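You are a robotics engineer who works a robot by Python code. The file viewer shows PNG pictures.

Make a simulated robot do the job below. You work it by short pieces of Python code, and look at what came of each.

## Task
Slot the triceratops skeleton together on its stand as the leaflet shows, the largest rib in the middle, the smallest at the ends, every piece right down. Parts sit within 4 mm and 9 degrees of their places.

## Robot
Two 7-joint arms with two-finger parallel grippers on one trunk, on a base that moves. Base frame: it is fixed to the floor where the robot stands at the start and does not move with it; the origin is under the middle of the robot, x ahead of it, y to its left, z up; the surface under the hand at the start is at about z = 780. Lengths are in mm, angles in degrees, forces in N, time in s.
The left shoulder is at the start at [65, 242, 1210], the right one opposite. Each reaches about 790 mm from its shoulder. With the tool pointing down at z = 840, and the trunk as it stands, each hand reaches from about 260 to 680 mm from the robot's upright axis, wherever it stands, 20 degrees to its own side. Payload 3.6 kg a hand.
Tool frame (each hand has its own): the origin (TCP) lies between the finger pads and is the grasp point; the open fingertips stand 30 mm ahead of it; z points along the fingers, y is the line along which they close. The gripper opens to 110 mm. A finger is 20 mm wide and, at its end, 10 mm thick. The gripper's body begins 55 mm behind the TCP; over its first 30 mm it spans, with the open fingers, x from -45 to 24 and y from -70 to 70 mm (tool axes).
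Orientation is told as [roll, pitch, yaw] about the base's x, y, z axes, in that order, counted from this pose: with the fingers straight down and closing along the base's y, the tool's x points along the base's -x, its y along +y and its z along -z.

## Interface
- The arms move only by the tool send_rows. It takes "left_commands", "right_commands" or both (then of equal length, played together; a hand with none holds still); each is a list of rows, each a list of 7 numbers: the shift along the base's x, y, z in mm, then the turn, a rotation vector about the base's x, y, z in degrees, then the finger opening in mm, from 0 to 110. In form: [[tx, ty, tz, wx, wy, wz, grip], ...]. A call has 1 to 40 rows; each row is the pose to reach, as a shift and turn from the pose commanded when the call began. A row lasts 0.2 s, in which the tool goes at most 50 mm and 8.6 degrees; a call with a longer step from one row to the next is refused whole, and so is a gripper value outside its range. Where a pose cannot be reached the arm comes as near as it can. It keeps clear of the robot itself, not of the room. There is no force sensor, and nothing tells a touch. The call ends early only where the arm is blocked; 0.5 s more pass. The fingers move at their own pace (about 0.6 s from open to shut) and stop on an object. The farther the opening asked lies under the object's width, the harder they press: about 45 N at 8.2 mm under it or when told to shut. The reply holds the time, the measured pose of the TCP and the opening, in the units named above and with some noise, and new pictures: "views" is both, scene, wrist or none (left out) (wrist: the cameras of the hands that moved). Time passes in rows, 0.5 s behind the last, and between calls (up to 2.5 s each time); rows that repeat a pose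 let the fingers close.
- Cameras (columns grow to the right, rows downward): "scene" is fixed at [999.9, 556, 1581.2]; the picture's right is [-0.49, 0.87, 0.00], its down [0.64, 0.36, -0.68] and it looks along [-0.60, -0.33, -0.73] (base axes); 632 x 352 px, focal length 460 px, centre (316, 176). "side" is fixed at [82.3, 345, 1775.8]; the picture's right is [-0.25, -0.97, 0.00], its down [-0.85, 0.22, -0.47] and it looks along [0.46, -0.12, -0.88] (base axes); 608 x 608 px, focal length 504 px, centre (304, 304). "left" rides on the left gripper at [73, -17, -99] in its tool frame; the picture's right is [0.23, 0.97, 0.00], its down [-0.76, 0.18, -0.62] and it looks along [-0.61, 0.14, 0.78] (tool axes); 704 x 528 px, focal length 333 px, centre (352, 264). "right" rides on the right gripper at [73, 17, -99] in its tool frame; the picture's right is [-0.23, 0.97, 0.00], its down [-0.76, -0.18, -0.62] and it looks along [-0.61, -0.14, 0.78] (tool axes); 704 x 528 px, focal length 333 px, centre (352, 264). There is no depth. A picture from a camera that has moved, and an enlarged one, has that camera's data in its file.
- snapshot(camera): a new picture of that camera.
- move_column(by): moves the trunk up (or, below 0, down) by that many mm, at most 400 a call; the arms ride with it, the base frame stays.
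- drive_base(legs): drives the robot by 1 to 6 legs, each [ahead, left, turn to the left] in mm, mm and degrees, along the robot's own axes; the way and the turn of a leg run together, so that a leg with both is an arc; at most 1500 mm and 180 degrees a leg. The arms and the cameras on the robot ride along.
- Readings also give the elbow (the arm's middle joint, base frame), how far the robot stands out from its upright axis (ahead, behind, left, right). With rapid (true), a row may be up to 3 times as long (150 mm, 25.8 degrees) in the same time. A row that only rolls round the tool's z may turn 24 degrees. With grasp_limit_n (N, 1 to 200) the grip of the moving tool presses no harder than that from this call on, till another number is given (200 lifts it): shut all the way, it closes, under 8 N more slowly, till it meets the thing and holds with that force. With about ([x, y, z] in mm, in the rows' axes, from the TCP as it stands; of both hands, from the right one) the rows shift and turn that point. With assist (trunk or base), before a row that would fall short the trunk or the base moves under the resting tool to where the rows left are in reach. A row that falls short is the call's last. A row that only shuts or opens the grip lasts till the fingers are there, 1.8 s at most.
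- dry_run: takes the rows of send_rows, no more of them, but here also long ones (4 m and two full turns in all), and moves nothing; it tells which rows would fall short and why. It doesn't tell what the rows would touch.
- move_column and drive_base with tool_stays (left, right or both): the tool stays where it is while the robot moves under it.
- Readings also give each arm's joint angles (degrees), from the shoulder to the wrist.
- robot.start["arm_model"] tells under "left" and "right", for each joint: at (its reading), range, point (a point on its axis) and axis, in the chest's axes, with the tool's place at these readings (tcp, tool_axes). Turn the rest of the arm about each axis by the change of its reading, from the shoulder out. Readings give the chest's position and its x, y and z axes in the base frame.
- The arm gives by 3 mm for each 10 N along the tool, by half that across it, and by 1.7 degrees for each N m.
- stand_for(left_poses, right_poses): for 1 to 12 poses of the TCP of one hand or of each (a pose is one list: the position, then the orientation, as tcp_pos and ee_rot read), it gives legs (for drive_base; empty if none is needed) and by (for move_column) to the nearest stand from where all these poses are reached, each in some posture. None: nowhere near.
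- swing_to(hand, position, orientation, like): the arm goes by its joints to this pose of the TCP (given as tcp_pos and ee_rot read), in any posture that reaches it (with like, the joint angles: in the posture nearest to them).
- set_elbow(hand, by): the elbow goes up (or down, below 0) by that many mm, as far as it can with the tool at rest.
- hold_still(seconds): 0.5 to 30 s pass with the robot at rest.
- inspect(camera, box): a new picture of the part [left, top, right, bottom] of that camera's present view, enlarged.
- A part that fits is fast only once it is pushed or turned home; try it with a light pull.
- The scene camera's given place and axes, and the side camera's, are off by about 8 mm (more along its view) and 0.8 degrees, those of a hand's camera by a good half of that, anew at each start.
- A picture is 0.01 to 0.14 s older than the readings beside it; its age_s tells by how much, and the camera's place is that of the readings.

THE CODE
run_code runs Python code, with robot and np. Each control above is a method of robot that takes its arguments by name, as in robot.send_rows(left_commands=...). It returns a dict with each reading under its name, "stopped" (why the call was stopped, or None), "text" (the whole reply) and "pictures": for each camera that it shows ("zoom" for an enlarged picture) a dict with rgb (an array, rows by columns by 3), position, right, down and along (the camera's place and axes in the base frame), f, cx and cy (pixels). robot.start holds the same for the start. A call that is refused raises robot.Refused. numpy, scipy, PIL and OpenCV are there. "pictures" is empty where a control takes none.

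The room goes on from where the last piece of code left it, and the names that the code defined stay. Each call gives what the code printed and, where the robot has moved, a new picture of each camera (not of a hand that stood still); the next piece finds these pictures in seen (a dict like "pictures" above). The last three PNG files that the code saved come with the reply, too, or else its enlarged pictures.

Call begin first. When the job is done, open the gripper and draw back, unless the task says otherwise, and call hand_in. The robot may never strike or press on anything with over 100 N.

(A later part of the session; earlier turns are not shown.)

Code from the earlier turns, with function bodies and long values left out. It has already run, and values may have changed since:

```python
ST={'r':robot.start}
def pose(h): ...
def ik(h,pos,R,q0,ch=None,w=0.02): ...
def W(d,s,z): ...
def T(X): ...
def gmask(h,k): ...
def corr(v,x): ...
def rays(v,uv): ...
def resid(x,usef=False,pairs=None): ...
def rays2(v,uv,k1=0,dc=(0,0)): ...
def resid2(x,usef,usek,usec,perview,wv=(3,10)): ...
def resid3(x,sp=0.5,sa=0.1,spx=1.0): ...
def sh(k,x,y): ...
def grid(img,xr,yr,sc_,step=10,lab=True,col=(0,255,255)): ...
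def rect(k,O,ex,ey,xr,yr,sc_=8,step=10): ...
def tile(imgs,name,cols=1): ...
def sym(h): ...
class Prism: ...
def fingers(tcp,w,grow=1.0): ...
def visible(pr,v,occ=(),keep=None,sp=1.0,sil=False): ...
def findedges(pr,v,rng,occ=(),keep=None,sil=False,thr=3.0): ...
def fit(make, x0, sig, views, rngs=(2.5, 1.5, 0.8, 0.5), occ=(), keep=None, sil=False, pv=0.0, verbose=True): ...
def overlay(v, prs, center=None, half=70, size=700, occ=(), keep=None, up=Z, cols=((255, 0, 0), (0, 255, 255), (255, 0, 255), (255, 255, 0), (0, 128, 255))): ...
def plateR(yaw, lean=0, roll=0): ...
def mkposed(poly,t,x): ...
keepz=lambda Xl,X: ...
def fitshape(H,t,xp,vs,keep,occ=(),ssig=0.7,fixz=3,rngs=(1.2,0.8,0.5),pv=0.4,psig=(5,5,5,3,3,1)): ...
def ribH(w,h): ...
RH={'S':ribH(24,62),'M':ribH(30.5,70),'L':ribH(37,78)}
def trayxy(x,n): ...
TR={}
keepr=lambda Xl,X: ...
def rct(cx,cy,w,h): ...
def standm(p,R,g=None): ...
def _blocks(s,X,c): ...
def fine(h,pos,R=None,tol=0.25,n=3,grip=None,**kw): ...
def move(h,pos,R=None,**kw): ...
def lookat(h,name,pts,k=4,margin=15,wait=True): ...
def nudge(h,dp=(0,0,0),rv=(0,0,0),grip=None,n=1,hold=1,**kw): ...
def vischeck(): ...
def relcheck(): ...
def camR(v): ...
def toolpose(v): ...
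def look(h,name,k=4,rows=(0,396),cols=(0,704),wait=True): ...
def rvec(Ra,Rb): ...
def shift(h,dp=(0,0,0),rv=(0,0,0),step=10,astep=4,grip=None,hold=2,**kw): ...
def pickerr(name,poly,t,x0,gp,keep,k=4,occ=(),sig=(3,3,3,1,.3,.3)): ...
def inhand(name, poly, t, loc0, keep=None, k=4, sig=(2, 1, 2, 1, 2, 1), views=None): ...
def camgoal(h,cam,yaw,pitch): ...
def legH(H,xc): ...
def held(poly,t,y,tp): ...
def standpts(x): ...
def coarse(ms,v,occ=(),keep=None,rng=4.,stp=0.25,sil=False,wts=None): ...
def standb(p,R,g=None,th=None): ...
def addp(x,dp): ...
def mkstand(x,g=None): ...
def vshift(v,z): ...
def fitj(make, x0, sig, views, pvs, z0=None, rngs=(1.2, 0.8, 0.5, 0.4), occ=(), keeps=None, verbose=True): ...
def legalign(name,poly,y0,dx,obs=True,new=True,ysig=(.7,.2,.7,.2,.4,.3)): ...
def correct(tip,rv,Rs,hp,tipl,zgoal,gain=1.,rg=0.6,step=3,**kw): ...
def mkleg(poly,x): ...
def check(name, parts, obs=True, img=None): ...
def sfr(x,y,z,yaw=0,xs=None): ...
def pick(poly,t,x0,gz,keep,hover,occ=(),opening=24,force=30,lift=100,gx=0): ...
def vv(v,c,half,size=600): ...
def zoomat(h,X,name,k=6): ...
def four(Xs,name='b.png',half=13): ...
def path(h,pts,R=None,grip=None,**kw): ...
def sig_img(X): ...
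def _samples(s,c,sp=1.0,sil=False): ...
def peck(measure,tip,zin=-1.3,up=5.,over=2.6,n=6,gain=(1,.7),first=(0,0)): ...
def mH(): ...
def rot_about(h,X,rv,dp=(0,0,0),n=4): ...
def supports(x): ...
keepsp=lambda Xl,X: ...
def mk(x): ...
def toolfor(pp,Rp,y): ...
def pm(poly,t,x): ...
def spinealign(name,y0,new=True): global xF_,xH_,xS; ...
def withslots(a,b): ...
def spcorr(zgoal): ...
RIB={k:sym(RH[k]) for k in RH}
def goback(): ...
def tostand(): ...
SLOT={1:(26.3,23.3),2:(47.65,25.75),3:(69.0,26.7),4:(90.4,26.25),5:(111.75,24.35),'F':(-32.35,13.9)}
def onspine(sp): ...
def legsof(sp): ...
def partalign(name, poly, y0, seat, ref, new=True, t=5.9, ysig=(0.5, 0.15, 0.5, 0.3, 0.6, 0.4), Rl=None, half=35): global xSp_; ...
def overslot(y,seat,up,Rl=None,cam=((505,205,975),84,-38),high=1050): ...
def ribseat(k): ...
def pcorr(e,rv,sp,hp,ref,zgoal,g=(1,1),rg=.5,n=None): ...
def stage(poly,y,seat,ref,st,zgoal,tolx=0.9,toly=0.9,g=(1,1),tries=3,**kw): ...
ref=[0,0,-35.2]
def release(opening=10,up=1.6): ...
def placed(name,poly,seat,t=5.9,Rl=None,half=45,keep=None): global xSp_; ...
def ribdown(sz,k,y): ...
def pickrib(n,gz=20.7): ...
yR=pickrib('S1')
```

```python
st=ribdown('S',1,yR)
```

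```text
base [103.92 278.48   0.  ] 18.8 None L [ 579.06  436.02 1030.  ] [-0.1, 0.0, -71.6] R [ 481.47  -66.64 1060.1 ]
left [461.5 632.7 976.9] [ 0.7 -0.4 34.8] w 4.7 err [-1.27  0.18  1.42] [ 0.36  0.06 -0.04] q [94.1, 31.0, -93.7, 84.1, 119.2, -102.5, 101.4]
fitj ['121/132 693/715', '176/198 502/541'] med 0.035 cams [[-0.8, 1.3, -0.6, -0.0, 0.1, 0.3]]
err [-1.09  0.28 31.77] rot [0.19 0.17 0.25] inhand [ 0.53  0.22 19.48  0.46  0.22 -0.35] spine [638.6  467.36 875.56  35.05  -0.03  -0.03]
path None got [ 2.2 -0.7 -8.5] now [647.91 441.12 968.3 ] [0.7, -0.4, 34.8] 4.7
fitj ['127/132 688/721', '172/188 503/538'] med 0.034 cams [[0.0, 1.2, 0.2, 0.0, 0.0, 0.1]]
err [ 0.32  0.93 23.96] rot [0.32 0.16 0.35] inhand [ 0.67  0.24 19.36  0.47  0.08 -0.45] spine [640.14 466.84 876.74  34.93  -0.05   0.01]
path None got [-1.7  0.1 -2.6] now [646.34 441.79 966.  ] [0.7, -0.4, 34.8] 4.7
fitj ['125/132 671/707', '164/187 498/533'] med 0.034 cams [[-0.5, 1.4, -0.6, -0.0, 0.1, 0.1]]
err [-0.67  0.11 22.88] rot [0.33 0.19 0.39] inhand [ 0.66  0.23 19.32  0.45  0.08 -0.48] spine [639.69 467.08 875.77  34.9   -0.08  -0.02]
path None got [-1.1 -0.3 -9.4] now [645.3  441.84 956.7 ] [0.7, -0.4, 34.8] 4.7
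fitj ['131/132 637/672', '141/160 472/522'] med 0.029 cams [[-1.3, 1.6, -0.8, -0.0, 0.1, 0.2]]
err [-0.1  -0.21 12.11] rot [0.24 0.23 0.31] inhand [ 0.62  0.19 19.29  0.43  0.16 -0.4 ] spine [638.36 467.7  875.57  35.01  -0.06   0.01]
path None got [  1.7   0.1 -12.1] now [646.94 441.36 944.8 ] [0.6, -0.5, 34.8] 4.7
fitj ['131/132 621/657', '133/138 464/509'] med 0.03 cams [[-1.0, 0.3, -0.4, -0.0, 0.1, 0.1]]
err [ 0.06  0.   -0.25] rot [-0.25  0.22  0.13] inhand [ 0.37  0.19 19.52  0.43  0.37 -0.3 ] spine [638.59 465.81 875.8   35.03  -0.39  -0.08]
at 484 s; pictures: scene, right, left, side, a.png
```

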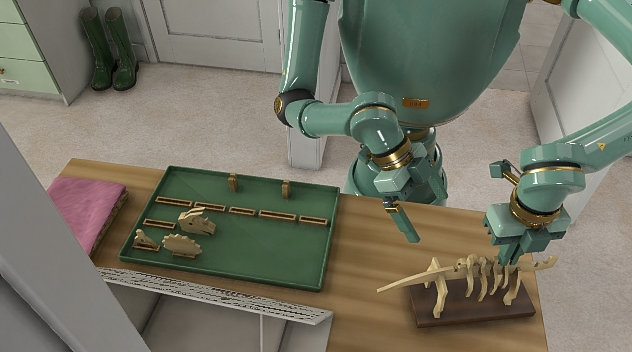

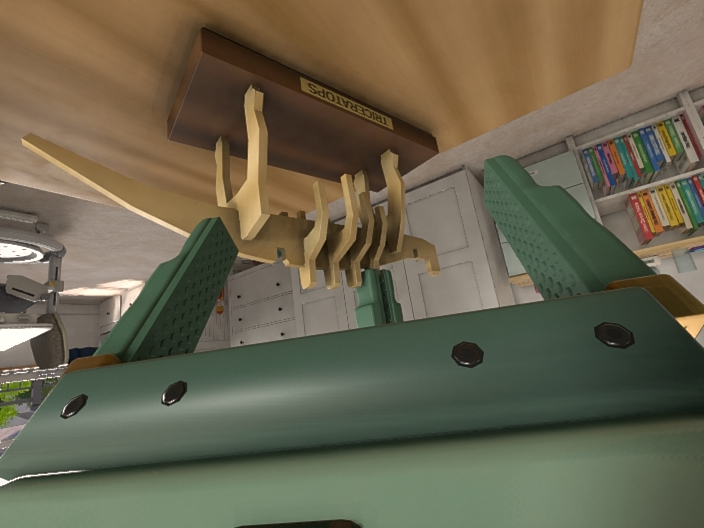

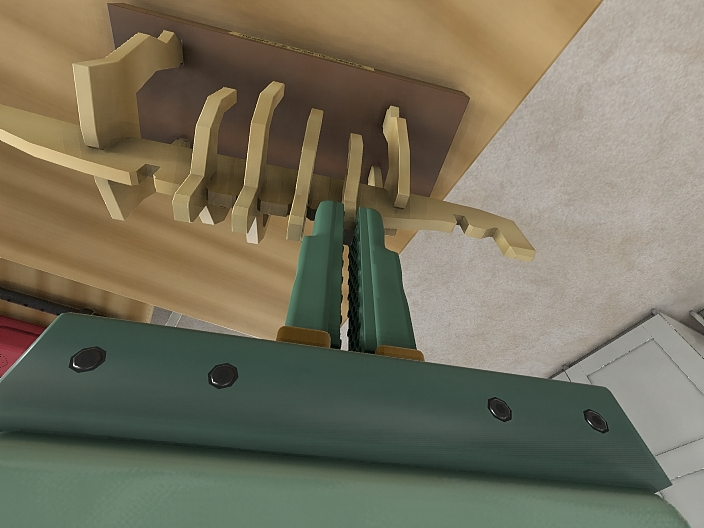

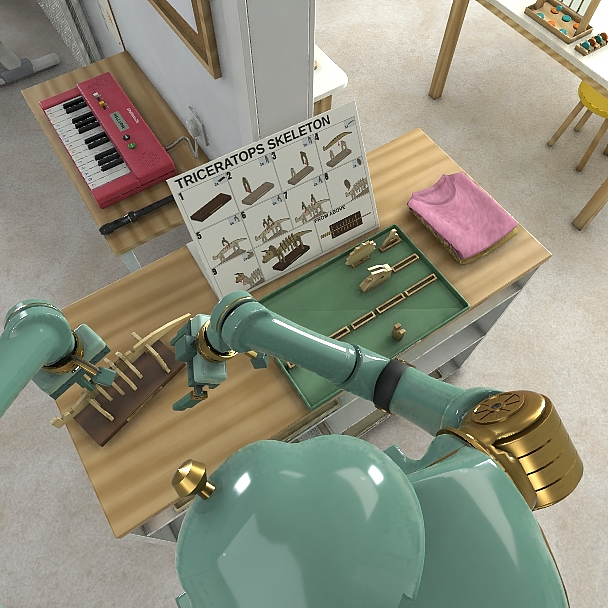

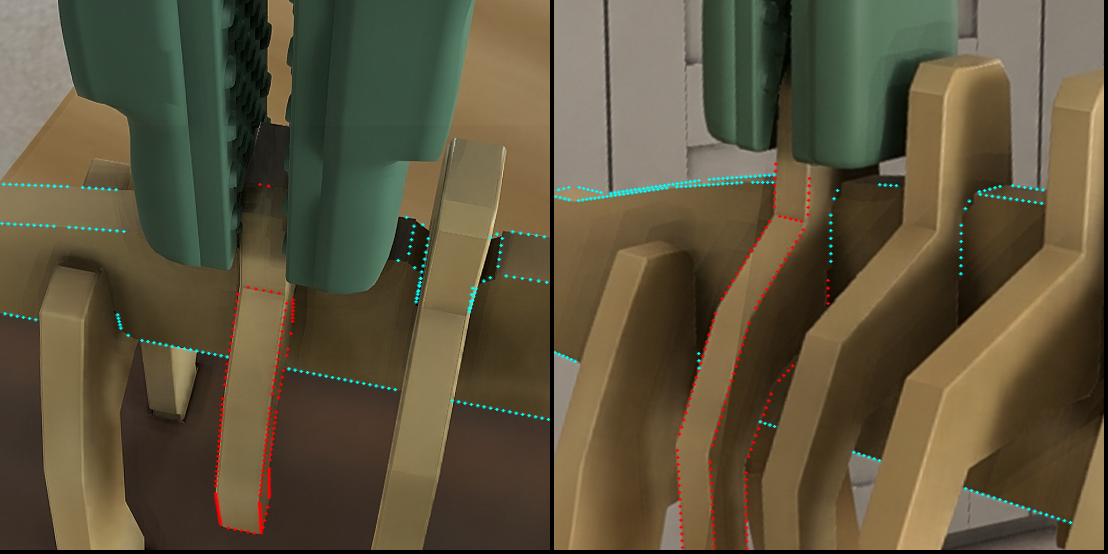

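```python
release(); placed('S1',RIB['S'],ribseat(1))
goback(); yR=pickrib('S2')
```

```text
path None got [-0.2 -0.3  0.1] now [646.84 441.08 944.9 ] [0.6, -0.5, 34.8] 4.7
left cmd [0. 0. 0.] got [ 0.16 -0.16 -0.1 ] now [646.99 440.92 944.8 ] [0.7, -0.1, 34.8] w 10.2
left cmd [ 0.  0. 20.] got [-0.77  1.12 18.9 ] now [646.22 442.04 963.7 ] [0.7, -0.1, 34.8] w 10.2
left cmd [ 0.  0. 25.] got [ 0.84 -0.62 26.5 ] now [647.07 441.42 990.2 ] [0.7, -0.1, 34.8] w 19.9
fitj ['234/253 760/784', '151/186 468/519'] med 0.032 cams [[-0.8, 1.1, -0.9, 0.0, 0.1, 0.2]]
PLACED S1 offset [-0.34  0.06 -0.21] rot [-0.24 -0.05  0.21] spine [639.05 467.2  875.53  35.01   0.01   0.02]
base [  96.71 -226.9     0.  ] 18.3 None L [ 565.36  -81.39 1031.1 ] [-0.1, 0.0, -71.7] R [ 473.16 -570.04 1061.2 ]
fit n ['182/194'] med 0.052 
part [ 640.91 -246.28  843.78   18.74   -0.02    0.08] need [  1.75  -0.87 -32.21] [-0.11  0.2  -0.09]
left cmd [  1.75  -0.87 -25.21] got [  3.11  -2.9  -24.6 ] now [ 642.37 -248.27  873.  ] [-0.1, 0.0, -71.2] w 22.0
fit n ['182/199'] med 0.055 
part [ 641.59 -245.78  844.68   18.81    0.07    0.12] need [-1.58  0.   -7.18] [0.21 0.03 0.05]
left cmd [-1.58  0.   -7.18] got [-1.31  2.9  -6.2 ] now [ 641.03 -245.46  866.8 ] [-0.2, 0.0, -71.2] w 14.1
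left cmd [0. 0. 0.] got [-0.32 -1.8  -1.3 ] now [ 640.71 -247.26  865.5 ] [0.0, 0.2, -71.4] w 4.8
left cmd [ 0.  0. 25.] got [ 1.68  0.25 25.5 ] now [ 642.4 -247.   891. ] [0.1, 0.2, -71.3] w 5.0
left cmd [ 0.  0. 75.] got [-1.26  0.34 75.4 ] now [ 641.14 -246.66  966.4 ] [0.1, 0.2, -71.5] w 5.0
fit n ['121/132'] med 0.073 
in hand [ 0.02  0.29 20.24 -0.16  0.29 -0.06] [0.45 0.18 0.61 0.27 0.47 0.42]
at 513 s; pictures: scene, right, left, side, b.png, a.png
```

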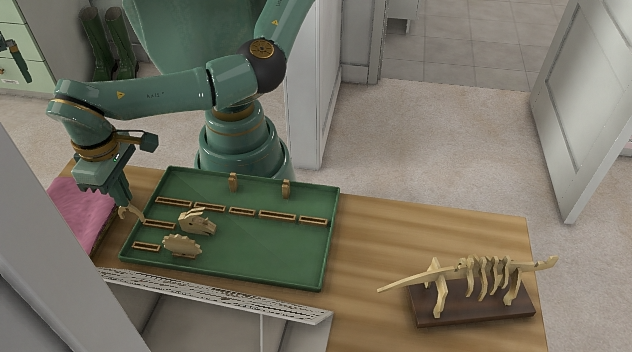

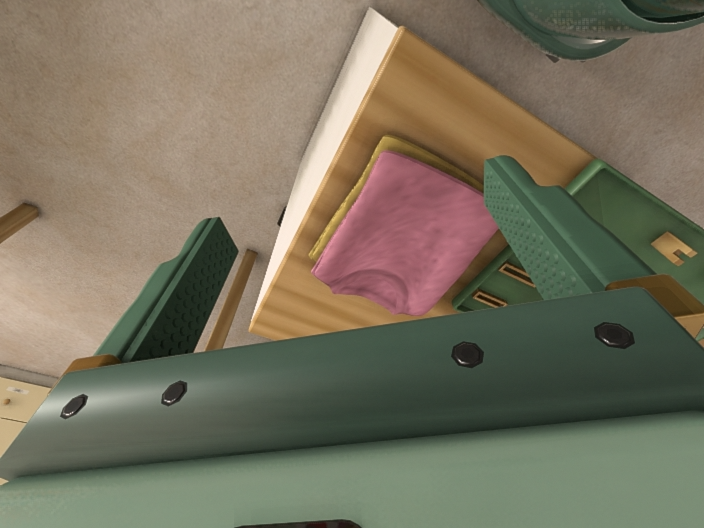

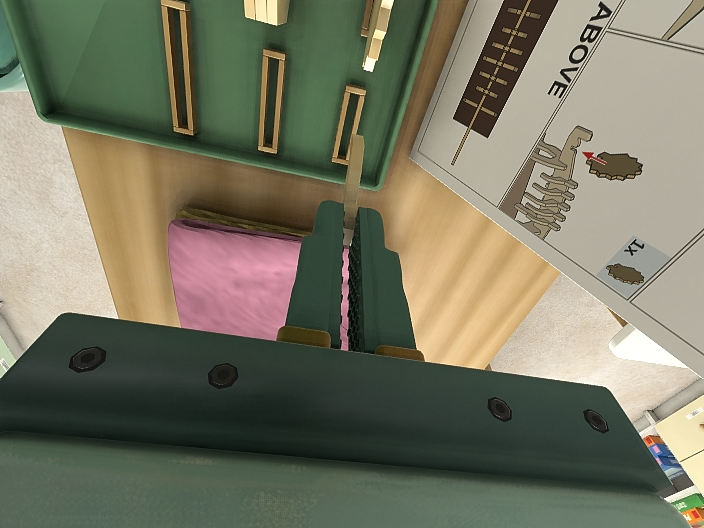

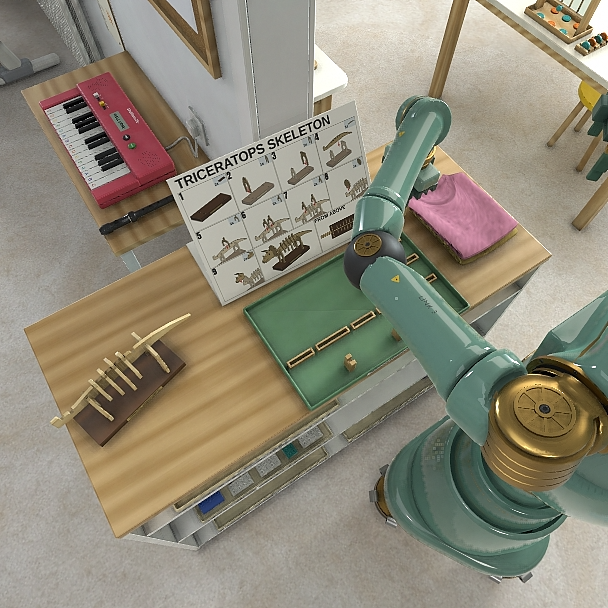

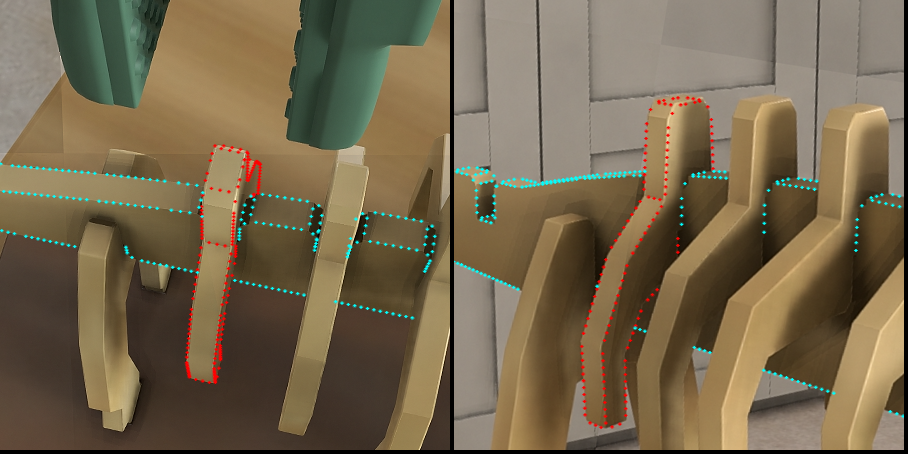

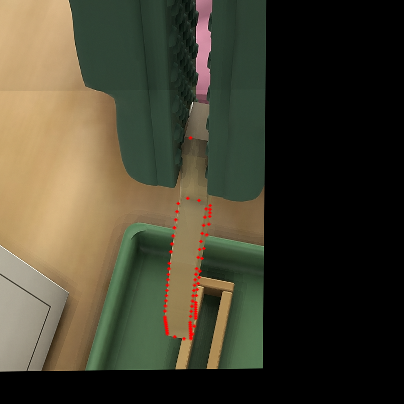

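```python
def ribdown(sz,k,y,**kw):
    seat=ribseat(k); poly=RIB[sz]
    tostand(); overslot(y,seat,30,**kw)
    st=partalign('r1',poly,y,seat,ref); y=st[0][:6].copy()
    assert np.abs(st[1][:2]).max()<4
    st=stage(poly,y,seat,ref,st,23)
    st=stage(poly,y,seat,ref,st,12.5,g=(.6,1))
    pcorr(*st[1:],ref,-2.0,g=(.5,.8)); st=partalign('r1',poly,y,seat,ref); return st
st=ribdown('S',5,yR,cam=((488,172,975),82,-38))
```

```text
base [ 96.99 284.97   0.  ] 19.7 None L [ 570.23  441.05 1029.6 ] [0.1, 0.2, -70.2] R [ 483.93  -51.6  1060.1 ]
left [511.1 561.7 975.9] [ 0.  -0.3 34.9] w 5.0 err [-0.17 -0.61 -0.2 ] [ 0.14  0.08 -0.04] q [94.3, 13.1, -94.3, 66.0, 120.8, -101.5, 99.7]
fitj ['125/132 572/587', '198/232 489/543'] med 0.039 cams [[0.5, 1.3, -0.9, 0.0, -0.0, -0.0]]
err [-0.42  0.67 29.87] rot [-0.13  0.58  0.58] inhand [ 0.09  0.38 20.03 -0.68  0.33 -0.65] spine [640.64 466.33 875.62  34.98  -0.02  -0.03]
path None got [ 0.5 -0.4 -6.5] now [669.4 358.3 969.5] [-0.3, -0.2, 34.6] 5.0
fitj ['129/132 550/572', '186/211 488/540'] med 0.034 cams [[-1.0, 2.1, -0.0, 0.0, 0.0, -0.0]]
err [-0.12 -0.02 22.98] rot [-0.11  0.52  0.56] inhand [ 0.09  0.4  20.08 -0.84  0.22 -0.95] spine [639.28 467.44 876.5   34.92  -0.    -0.01]
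path None got [ -0.5   1.4 -10.8] now [669.52 359.53 958.8 ] [-0.8, 0.0, 34.7] 5.0
fitj ['132/132 521/543', '157/173 459/519'] med 0.033 cams [[0.7, 0.7, 0.1, 0.0, 0.0, -0.1]]
err [-0.82  0.43 12.16] rot [-0.28  0.03  0.37] inhand [ 0.09  0.38 20.07 -0.83  0.27 -0.75] spine [640.62 465.61 876.74  34.94  -0.03   0.02]
path None got [ -0.9  -0.9 -12.2] now [668.33 358.89 946.7 ] [-0.8, -0.1, 34.0] 5.0
fitj ['131/132 494/513', '121/144 466/506'] med 0.035 cams [[-0.8, 1.7, 0.1, 0.0, 0.1, -0.0]]
err [-0.01  0.24 -0.14] rot [-0.41  0.01 -0.19] inhand [ 0.03  0.34 20.13 -0.89  0.28 -0.68] spine [639.12 466.68 876.74  34.88  -0.17   0.09]
at 538 s; pictures: scene, right, left, side, a.png
```

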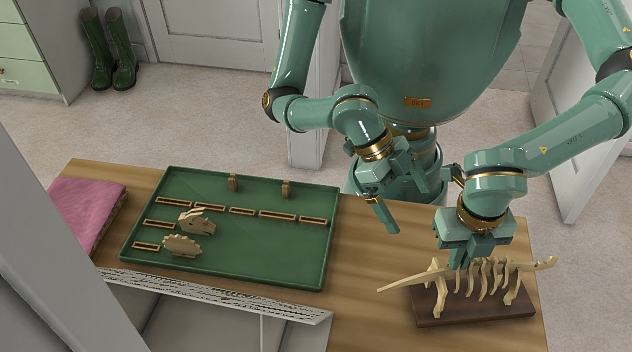

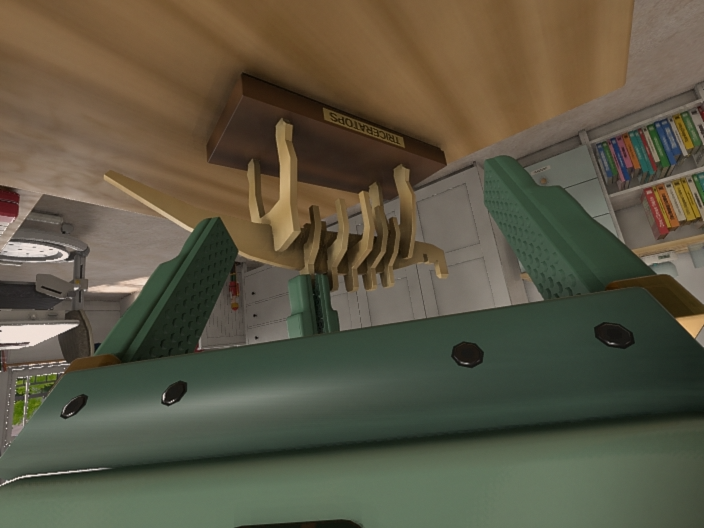

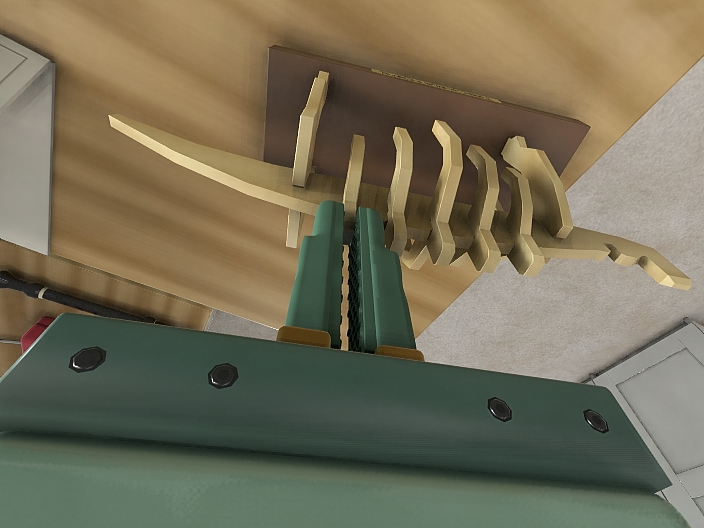

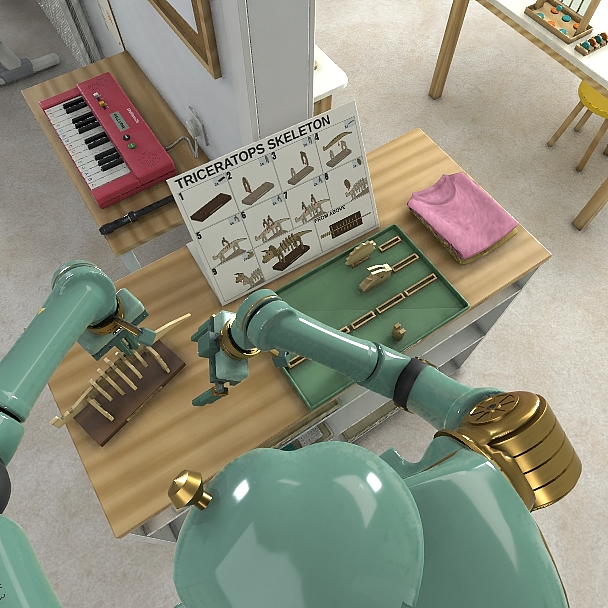

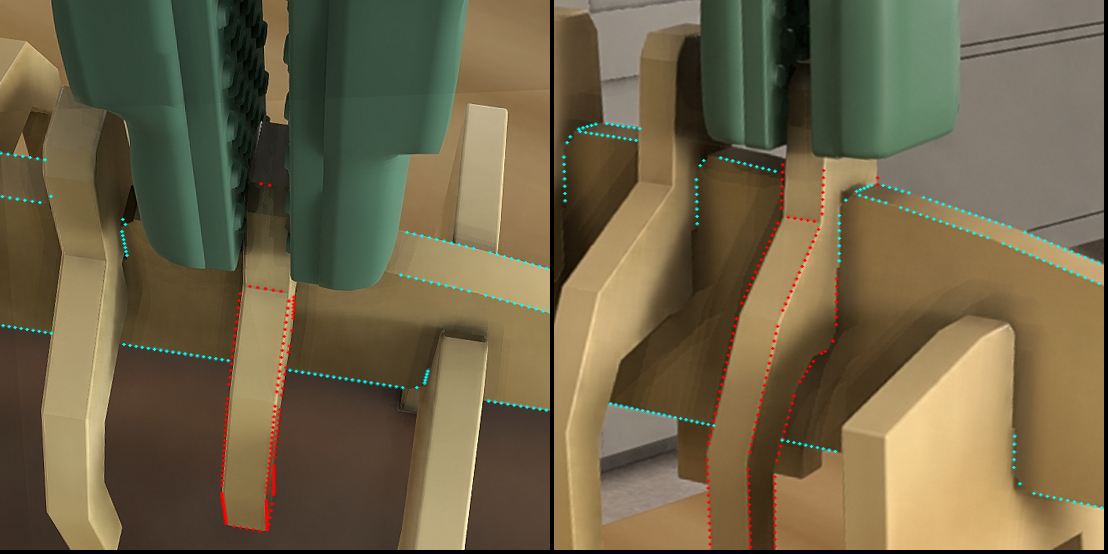

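```python
release(); placed('S2',RIB['S'],ribseat(5))
goback()
HFr=np.array([(0,0),(7.3,-6.3),(16.6,-3.6),(20.6,-12.6),(30.3,-14),(30.2,-23.9),(38.4,-29.6),(34.2,-38),(39.2,-46.5),(19.5,-60),(16,-75),(5,-75),(3.3,-73.3),(3.3,-59),(0,-59)])
keepf=lambda Xl,X:(X[:,2]>800)
vsF=['B2','R0','R1','R2','R3','R4','R5','R6','A2','L6']
x0=[*trayxy(166.3,124),858.5,18.7,0,0]
xFr,_=fit(lambda x:mkposed(sym(HFr),5.9,x),x0,[5,5,5,3,3,1],vsF,rngs=(3,2,1.2,.8,.5),keep=keepf,pv=0.5); print(xFr)
xFr,tFr,HFr2=fitshape(HFr,5.9,xFr,vsF,keepf,fixz=0); print(xFr,tFr,HFr2.round(1).tolist())
tile([overlay(k,mkposed(sym(HFr2),5.9,xFr),half=50,size=450,keep=keepf) for k in ('B2','R2','R4')],'a.png',3)
```

```text
path None got [0.5 0.  0.1] now [668.77 358.63 946.8 ] [-0.8, 0.0, 34.0] 5.0
left cmd [0. 0. 0.] got [-0.09  0.35 -0.1 ] now [668.68 358.98 946.7 ] [-0.8, -0.4, 34.0] w 9.3
left cmd [ 0.  0. 20.] got [ 1.31 -0.78 19.  ] now [670.  358.2 965.7] [-0.8, -0.4, 34.0] w 9.3
left cmd [ 0.  0. 25.] got [-1.14 -0.23 25.6 ] now [668.86 357.96 991.3 ] [-0.8, -0.4, 34.0] w 20.2
fitj ['243/260 601/624', '167/194 467/517'] med 0.035 cams [[0.4, 1.8, 0.2, 0.0, 0.1, -0.0]]
PLACED S2 offset [0.11 0.14 0.01] rot [-0.09 -0.07  0.49] spine [640.38 466.79 876.81  34.94   0.05   0.04]
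base [ 104.03 -236.49    0.  ] 19.8 None L [ 571.78  -86.32 1030.5 ] [-0.1, 0.1, -71.1] R [ 481.31 -577.28 1059.4 ]
fit n ['287/313', '232/318', '257/321', '247/298', '46/303', '256/300', '245/312', '240/323', '212/305', '143/166'] med 0.115 pv [[-0.2, 0.6, -0.4], [-0.8, 0.5, -0.7], [-0.0, 0.7, -0.3], [-2.0, 1.2, -0.1], [2.1, 0.8, 0.5], [-2.3, 0.8, -0.5], [0.6, -0.6, -0.3], [0.8, -1.2, 0.1], [1.3, -2.1, 1.3], [0.5, -0.7, 0.4]]
[ 642.33 -161.54  858.39   18.8     0.35    0.08]
fit n ['308/310', '283/316', '293/319', '36/294', '35/300', '33/296', '286/309', '274/320', '81/311', '146/156'] med 0.064 pv [[-0.6, 0.2, -0.3], [-0.6, 0.4, -0.3], [-0.3, 0.5, 0.1], [-0.0, -0.2, -0.2], [0.4, 0.1, 0.1], [0.3, -0.1, 0.0], [0.2, -0.2, -0.1], [0.3, -0.4, 0.2], [0.2, 0.1, 0.2], [0.2, -0.4, 0.3]]
[ 643.92 -161.14  856.92   18.68    0.41   -0.02] 5.970359841440747 [[0.0, 0.0], [7.5, -6.4], [17.0, -3.6], [21.1, -12.8], [31.1, -14.2], [30.5, -24.0], [39.2, -29.7], [34.4, -38.3], [39.9, -46.8], [19.8, -60.4], [16.0, -75.0], [5.0, -75.0], [3.3, -73.3], [3.3, -59.0], [0.0, -59.0]]
at 554 s; pictures: scene, right, left, side, b.png, a.png
```

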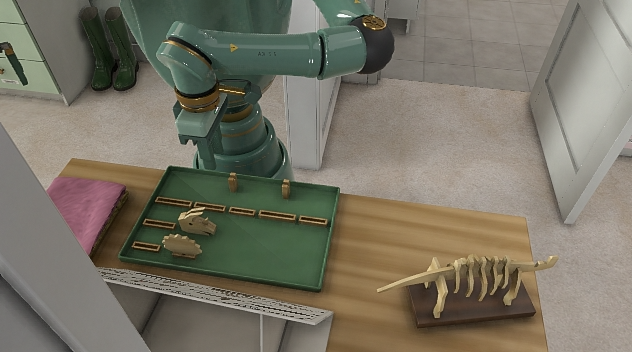

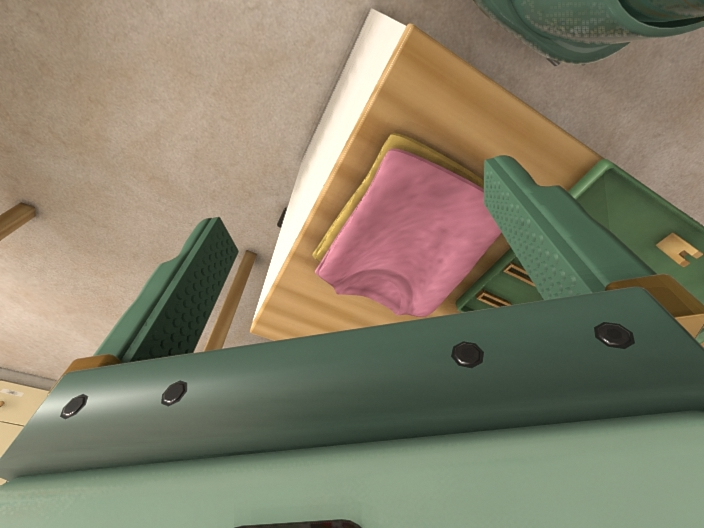

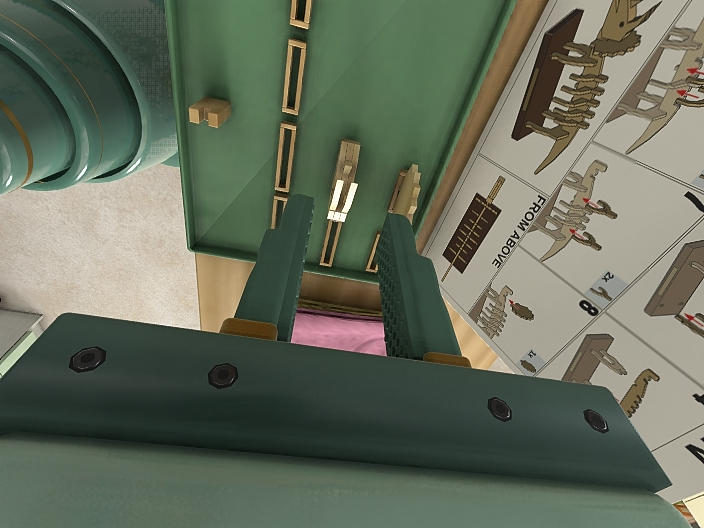

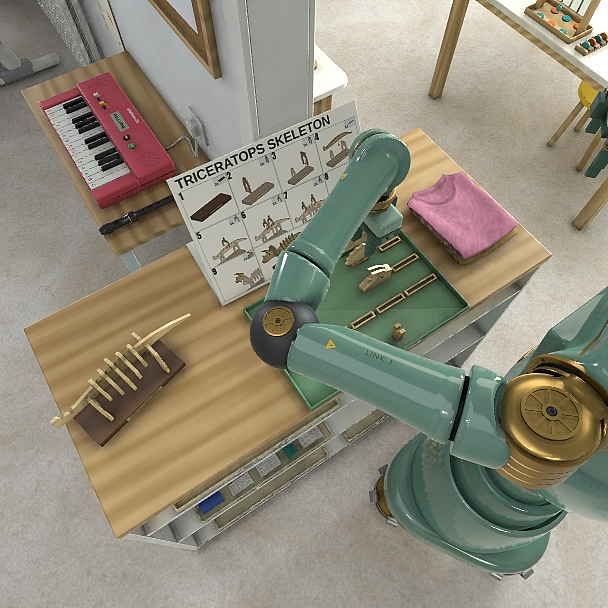

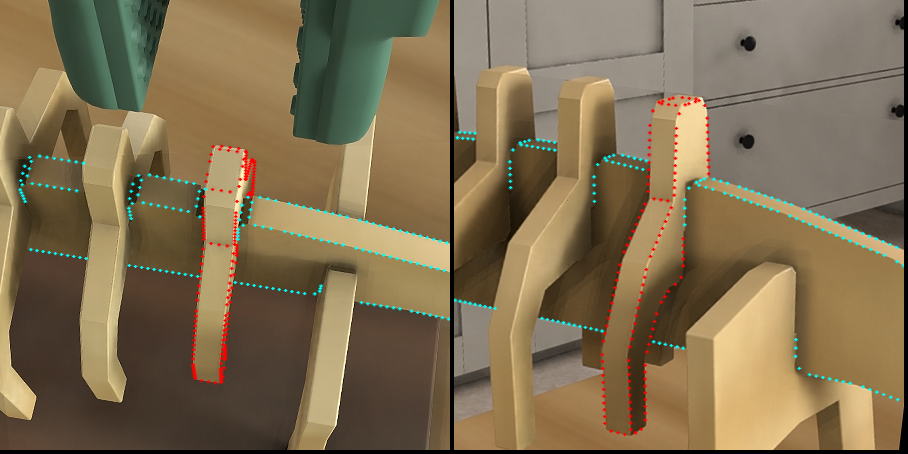

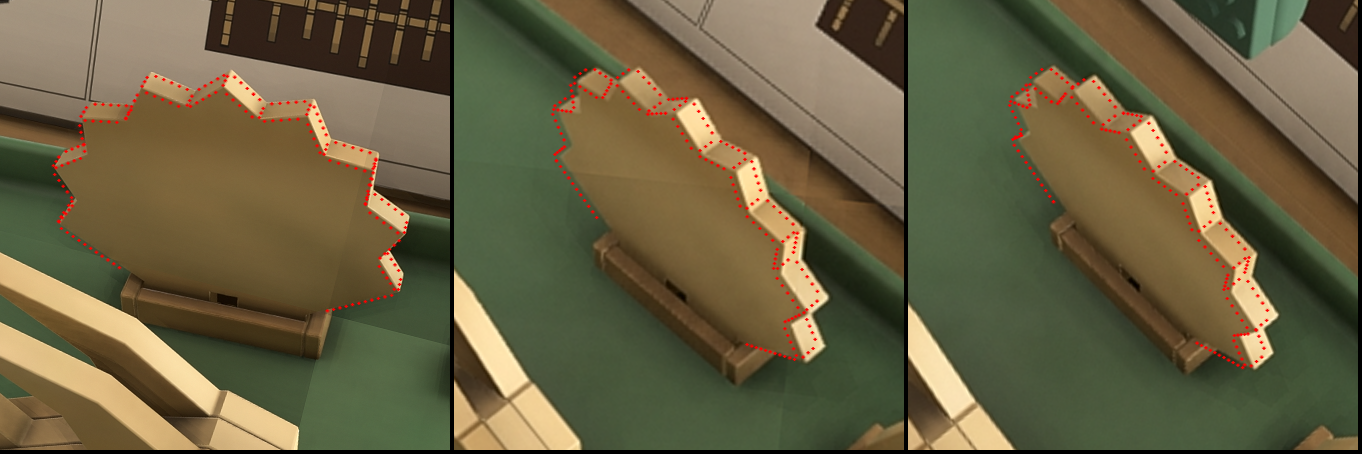

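```python
for it in range(2):
    xFr,_=fit(lambda x:mkposed(sym(HFr2),5.9,x),xFr,[5,5,5,3,.3,1],vsF,rngs=(3,2,1.2,.8),keep=keepf,pv=0.3)
    xFr,tFr,HFr2=fitshape(HFr2,5.9,xFr,vsF,keepf,fixz=0,rngs=(1.5,.8,.5),pv=.35,psig=(5,5,5,3,.3,1)); print(xFr,tFr,HFr2.round(1).tolist())
PHd=np.array([(0,6.2),(0,41.3),(-12.5,46.8),(-14,46.6),(-28.7,61.2),(-57.7,73.4),(-35,54),(-29,41.3),(-60,27),(-72,15.5),(-71,4.3),(-64,10.8),(-38.5,16),(-60,4.5),(-60,0),(-12.3,0)])
def mkhead(poly,x,t=6.,g=6.3): 
    p,R=W(*x[:3]),plateR(*x[3:6]); return [Prism(poly,t,p,R,-g),Prism(poly,t,p,R,g)]
vsH=['B1','B2','R0','R1','R2','R3','R4','R5','R6','L1','L5','L6','A1']
x0=[*trayxy(194.2,63),785,18.7,0,0]
xHd,_=fit(lambda x:mkhead(PHd,x),x0,[5,5,5,2,.1,.1],vsH,rngs=(3,2,1.2,.8),pv=0.3,keep=lambda Xl,X:Xl[:,2]>1); print(xHd)
tile([overlay(k,mkposed(sym(HFr2),5.9,xFr),half=50,size=380,keep=keepf) for k in ('B2','R2','R4','A2')]+[overlay(k,mkhead(PHd,xHd),half=55,size=380) for k in ('B2','R2','R3','A1')],'a.png',4)
```

```text
fit n ['298/306', '271/313', '294/315', '254/290', '230/296', '264/292', '275/305', '266/316', '268/306', '145/155'] med 0.091 pv [[-0.0, 0.1, -0.7], [-0.1, 0.2, -0.2], [0.1, 0.3, -0.1], [-0.4, 0.3, -0.1], [-0.9, 0.2, 0.2], [-0.5, 0.2, -0.1], [0.4, -0.1, -0.1], [0.4, -0.3, 0.1], [0.8, -0.8, 0.8], [0.3, -0.1, 0.2]]
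fit n ['306/308', '284/313', '293/317', '273/291', '246/297', '274/293', '283/306', '269/318', '295/308', '139/152'] med 0.058 pv [[-0.2, -0.1, -0.8], [0.0, 0.0, 0.0], [-0.1, 0.1, 0.1], [-0.0, -0.0, -0.0], [-0.1, 0.0, -0.0], [-0.0, -0.0, 0.0], [0.0, 0.1, -0.0], [0.0, 0.1, 0.0], [0.4, -0.3, 0.6], [0.0, 0.0, 0.0]]
[ 646.04 -161.04  854.91   18.7     0.24   -0.01] 5.944261343743318 [[0.0, 0.0], [7.6, -6.4], [17.1, -3.6], [21.3, -12.9], [31.4, -14.3], [30.8, -24.3], [39.6, -30.0], [34.8, -38.8], [40.4, -47.4], [20.1, -60.9], [16.0, -75.0], [5.0, -75.0], [3.3, -73.3], [3.3, -59.0], [0.0, -59.0]]
fit n ['303/308', '282/313', '291/317', '274/291', '247/297', '274/293', '283/306', '270/318', '293/308', '141/153'] med 0.06 pv [[-0.3, -0.1, -0.7], [0.0, 0.0, -0.0], [-0.1, 0.1, 0.1], [-0.0, 0.0, -0.0], [-0.1, 0.1, -0.0], [-0.0, -0.0, 0.0], [0.0, 0.1, -0.0], [0.0, 0.1, 0.0], [0.4, -0.3, 0.6], [0.0, 0.0, 0.0]]
fit n ['305/307', '282/313', '293/317', '273/291', '248/297', '274/293', '282/306', '271/318', '296/308', '142/153'] med 0.057 pv [[-0.3, -0.1, -0.8], [0.0, 0.0, 0.0], [-0.1, 0.1, 0.1], [0.0, -0.0, -0.0], [-0.0, 0.0, -0.0], [0.0, -0.0, 0.0], [-0.0, 0.1, -0.0], [-0.0, 0.1, 0.0], [0.4, -0.2, 0.6], [0.0, 0.0, 0.0]]
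[ 646.07 -161.03  854.95   18.71    0.15   -0.01] 5.940812134745519 [[0.0, 0.0], [7.6, -6.5], [17.2, -3.7], [21.3, -13.0], [31.5, -14.4], [30.9, -24.4], [39.6, -30.1], [34.8, -39.0], [40.4, -47.6], [20.2, -61.1], [16.0, -75.0], [5.0, -75.0], [3.3, -73.3], [3.3, -59.0], [0.0, -59.0]]
fit n ['269/426', '166/306', '264/419', '205/302', '253/381', '180/291', '278/420', '174/306', '289/403', '220/304', '196/372', '196/234', '268/375', '236/349', '204/290', '158/255', '248/388', '164/258', '275/414', '177/299', '267/374', '176/278', '278/387', '150/246', '303/403', '200/278'] med 0.162 pv [[-0.1, 0.2, -0.2], [-0.3, 0.1, -0.4], [0.0, 0.1, 0.1], [-0.0, 0.2, -0.1], [-0.1, 0.0, 0.0], [-0.2, -0.1, -0.0], [-0.1, -0.1, 0.0], [0.0, -0.3, 0.1], [0.1, -0.2, 0.1], [0.1, -0.2, 0.2], [0.0, -0.4, 0.1], [0.1, -0.2, 0.1], [0.5, 0.8, -0.1]]
[ 579.39 -188.97  784.78   18.65   -0.17   -0.32]
at 554 s; pictures: a.png
```

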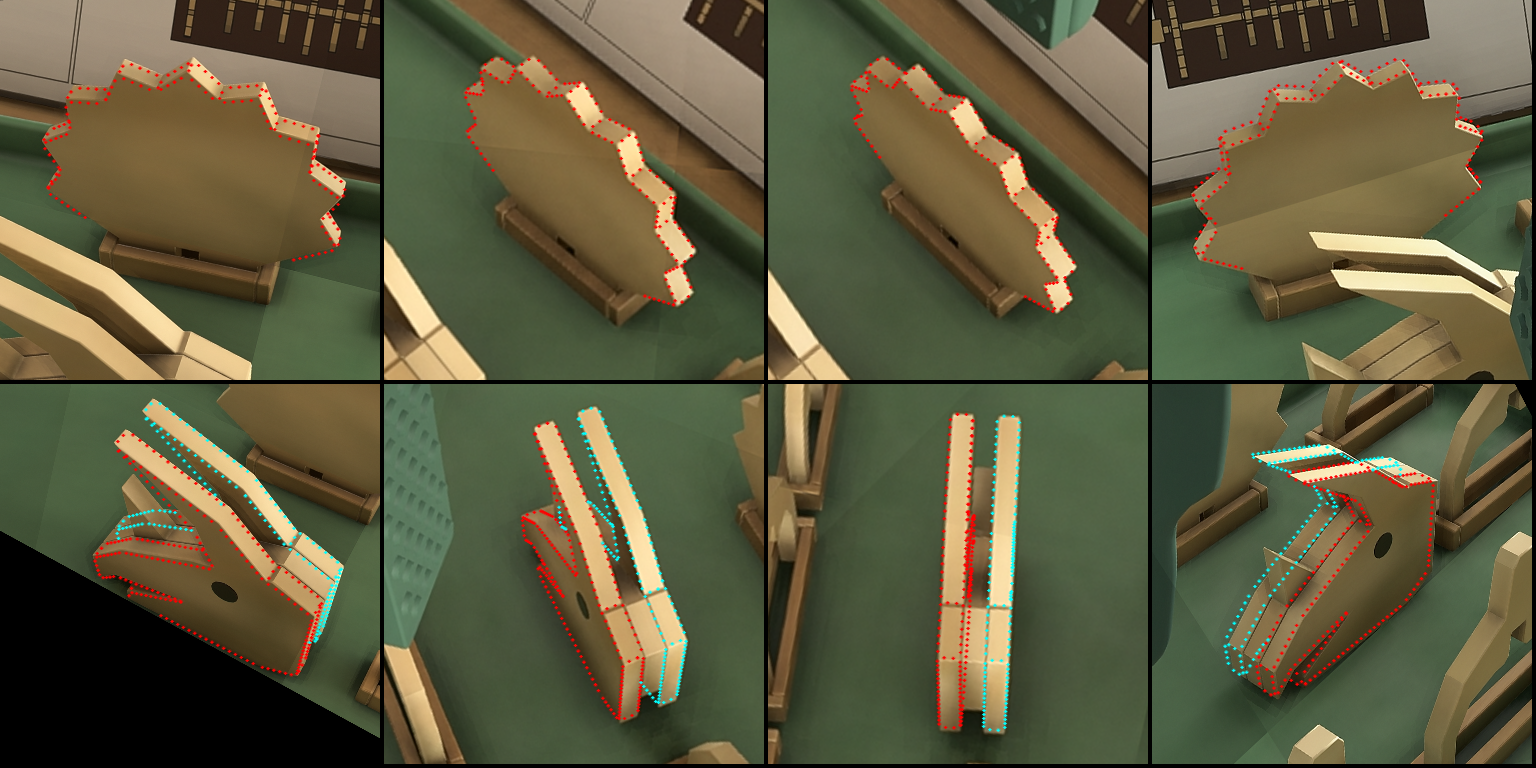

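```python
PFr=sym(HFr2)
move('left',W(*xFr[:2],1000),quiet=True)
pick(PFr,5.9,xFr,3,keepf,48,lift=100,opening=22)
yFr,pr=inhand('h1',PFr,5.9,[0,.2,3,0,0,0],sig=(.7,.3,.7,.5,1,.5),keep=lambda Xl,X:Xl[:,2]>-60)
tostand(); move('left',W(560,430,1030),[0,0,35])
p,R=camgoal('right',W(560,170,1040),118,-35); print(T(p),ik('right',p,R,np.array(ST['r']['right_joint angles'])))
move('right',W(520,120,1050),[0,-15,90],quiet=True); move('right',p,R)
hp=held(PFr,5.9,yFr,pose('left')); v=lookat('right','o1',hp.w(hp.verts())); oc=fingers(pose('left'),6); kp=lambda Xl,X:Xl[:,2]>-60
x0=np.r_[T(hp.p),125,0,0]; x0=addp(x0,coarse(pm(PFr,5.9,x0),v,occ=oc,keep=kp))
xx,_=fitj(lambda x:[pm(PFr,5.9,x)],x0,[2,2,2,.5,.5,.5],[v],[None],occ=oc,keeps=[kp]); print(xx); pr=pm(PFr,5.9,xx)
tile([rect('o1',pr.w([0,-2.95,0]),pr.R[:,0],pr.R[:,2],(-45,45),(-80,-35),12,5)],'a.png')
```

```text
fit n ['257/280'] med 0.068 
part [ 646.37 -161.83  854.15   18.79    0.13   -0.03] need [ -0.52  -0.01 -49.95] [-0.01  0.2  -0.11]
left cmd [ -0.52  -0.01 -42.95] got [ -1.84  -0.41 -44.6 ] now [ 645.3 -162.1  863.9] [-0.1, -0.2, -71.5] w 22.2
fit n ['255/275'] med 0.057 
part [ 645.22 -161.48  853.11   18.78    0.11    0.09] need [ 0.36  0.67 -6.17] [0.2  0.03 0.23]
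left cmd [ 0.36  0.67 -6.17] got [ 0.45  0.37 -5.6 ] now [ 645.79 -161.64  858.3 ] [-0.1, -0.1, -71.4] w 14.4
left cmd [0. 0. 0.] got [ 0.91  1.06 -0.6 ] now [ 646.69 -160.58  857.7 ] [-0.2, -0.1, -71.4] w 5.6
left cmd [ 0.  0. 25.] got [ 0.47 -0.48 26.5 ] now [ 647.16 -161.06  884.2 ] [-0.2, -0.1, -71.4] w 5.6
left cmd [ 0.  0. 75.] got [-1.13  0.4  75.5 ] now [ 646.02 -160.66  959.7 ] [-0.4, 0.0, -71.5] w 5.6
fit n ['131/157'] med 0.054 
in hand [0.01 0.16 3.18 0.04 0.06 0.03] [0.31 0.15 0.53 0.2  0.48 0.32]
base [ 97.84 286.79   0.  ] 19.9 None L [ 566.87  435.14 1028.4 ] [-0.2, -0.2, -71.5] R [ 479.06  -58.78 1061.2 ]
left [ 385.   589.8 1029.6] [-0.1  0.3 34.9] w 5.6 err [ 0.66 -2.47 -0.4 ] [-0.25  0.19 -0.1 ] q [103.8, 36.3, -96.8, 105.8, 127.1, -103.5, 116.7]
[ 561.4   282.79 1001.02] (array([  53.23,   12.24,  -39.01,   98.07,  110.28, -121.26,    3.08]), np.float64(0.015280690729138959), np.float64(35.242612185546754))
right [ 434.1  455.2 1001.5] [  0.  -35.3 118.2] w 109.9 err [-0.7   1.23  0.48] [0.26 0.14 0.2 ] q [47.6, 3.9, -28.9, 98.0, 111.0, -136.9, 8.2]
fitj ['112/116'] med 0.047 cams []
[ 561.36  429.21 1026.1   125.12    0.03    0.29]
at 578 s; pictures: scene, right, left, side, a.png
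```

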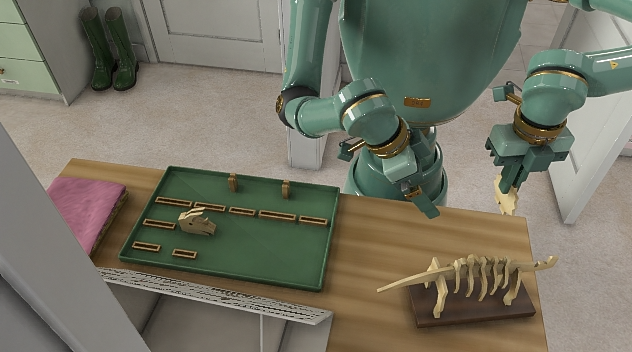

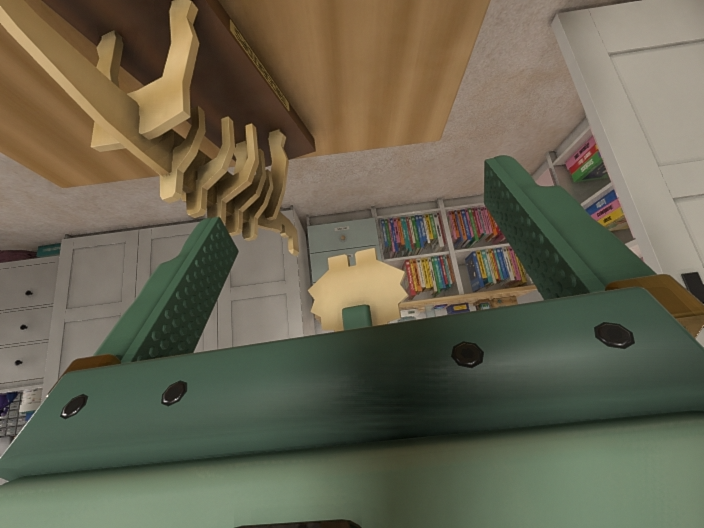

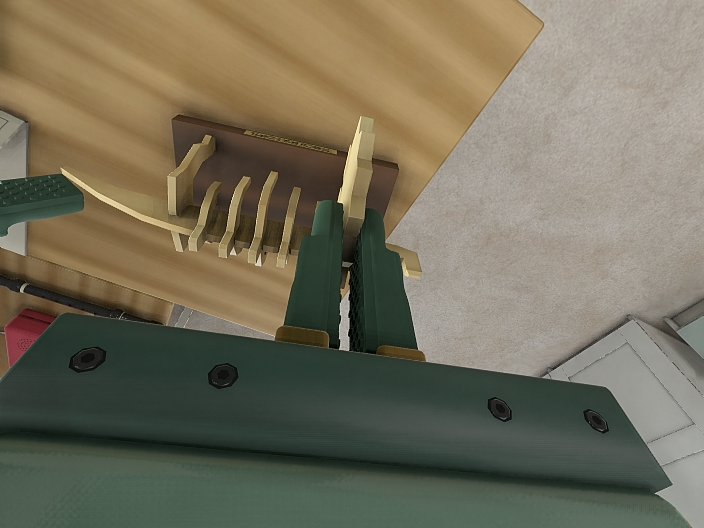

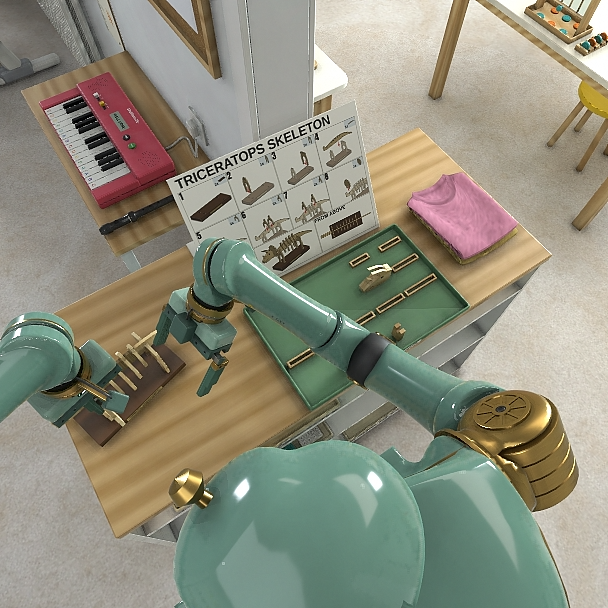

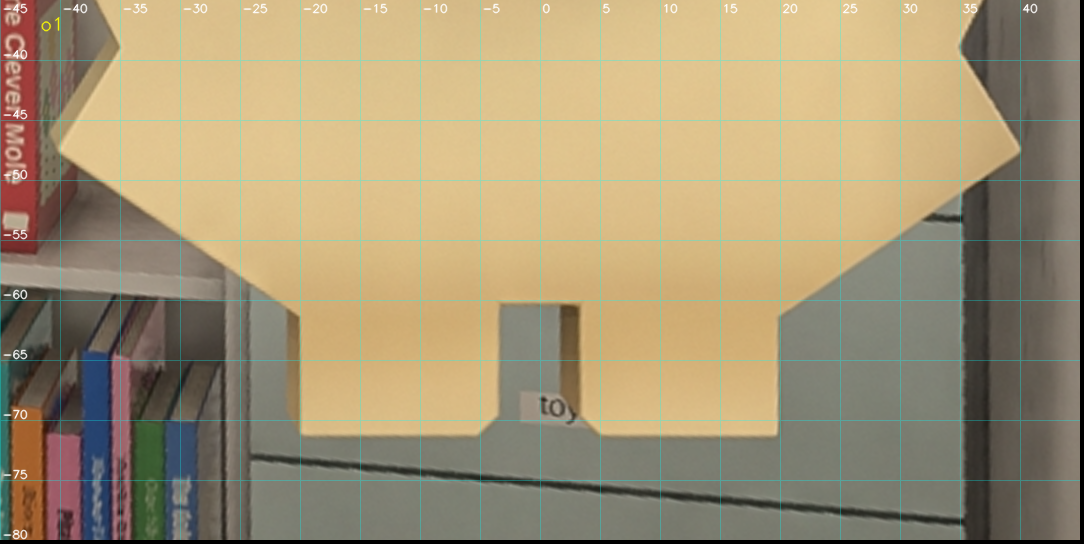

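```python
HFr3=np.r_[HFr2[:8],[(40.1,-47.6),(20,-61.3),(20,-71.3),(5,-71.3),(3.3,-69.6),(3.3,-60.2),(0,-60.2)]]; PFr=sym(HFr3)
seatF=np.array([SLOT['F'][0],0,13.9+60.2]); refF=[0,0,-71.3]
move('right',W(520,120,1050),[0,-15,90],quiet=True)
overslot(yFr,seatF,30,cam=((470,290,975),82,-38))
st=partalign('r1',PFr,yFr,seatF,refF); yFr=st[0][:6].copy()
assert np.abs(st[1][:2]).max()<4
st=stage(PFr,yFr,seatF,refF,st,23.2)
st=stage(PFr,yFr,seatF,refF,st,13,g=(.6,1),toly=.6)
```

```text
left [427.4 681.  984.3] [ 0.  -0.1 34.9] w 5.6 err [-1.55  0.65  0.57] [-0.01 -0.05 -0.11] q [94.9, 39.1, -93.6, 89.2, 120.1, -102.5, 97.4]
fitj ['190/200 408/450', '179/196 482/517'] med 0.035 cams [[1.5, 1.3, 0.2, 0.0, 0.1, -0.1]]
err [-0.53 -0.69 31.14] rot [-0.01  0.01  0.18] inhand [ 0.43  0.19  2.5  -0.03  0.18 -0.19] spine [640.55 465.96 875.64  34.82   0.01  -0.02]
path None got [ 1.4 -0.3 -7.8] now [631.46 498.61 976.8 ] [0.0, -0.2, 34.9] 5.6
fitj ['192/200 392/422', '197/221 450/486'] med 0.032 cams [[0.1, 1.0, 1.0, 0.0, 0.1, 0.1]]
err [ 0.2   0.48 23.58] rot [ 0.04 -0.02  0.21] inhand [ 0.55  0.2   2.4  -0.03  0.13 -0.23] spine [638.57 466.64 876.49  34.98   0.09  -0.01]
path None got [  0.1  -0.8 -10.6] now [631.19 497.86 966.2 ] [0.0, -0.2, 34.9] 5.6
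fitj ['189/199 384/414', '209/234 400/438'] med 0.034 cams [[0.8, 1.0, 0.3, 0.1, 0.1, 0.0]]
err [-0.16 -0.18 12.93] rot [0.01 0.02 0.26] inhand [ 0.51  0.22  2.42 -0.04  0.17 -0.27] spine [639.47 466.37 875.9   34.91   0.02   0.02]
at 591 s; pictures: scene, right, left, side, a.png
```

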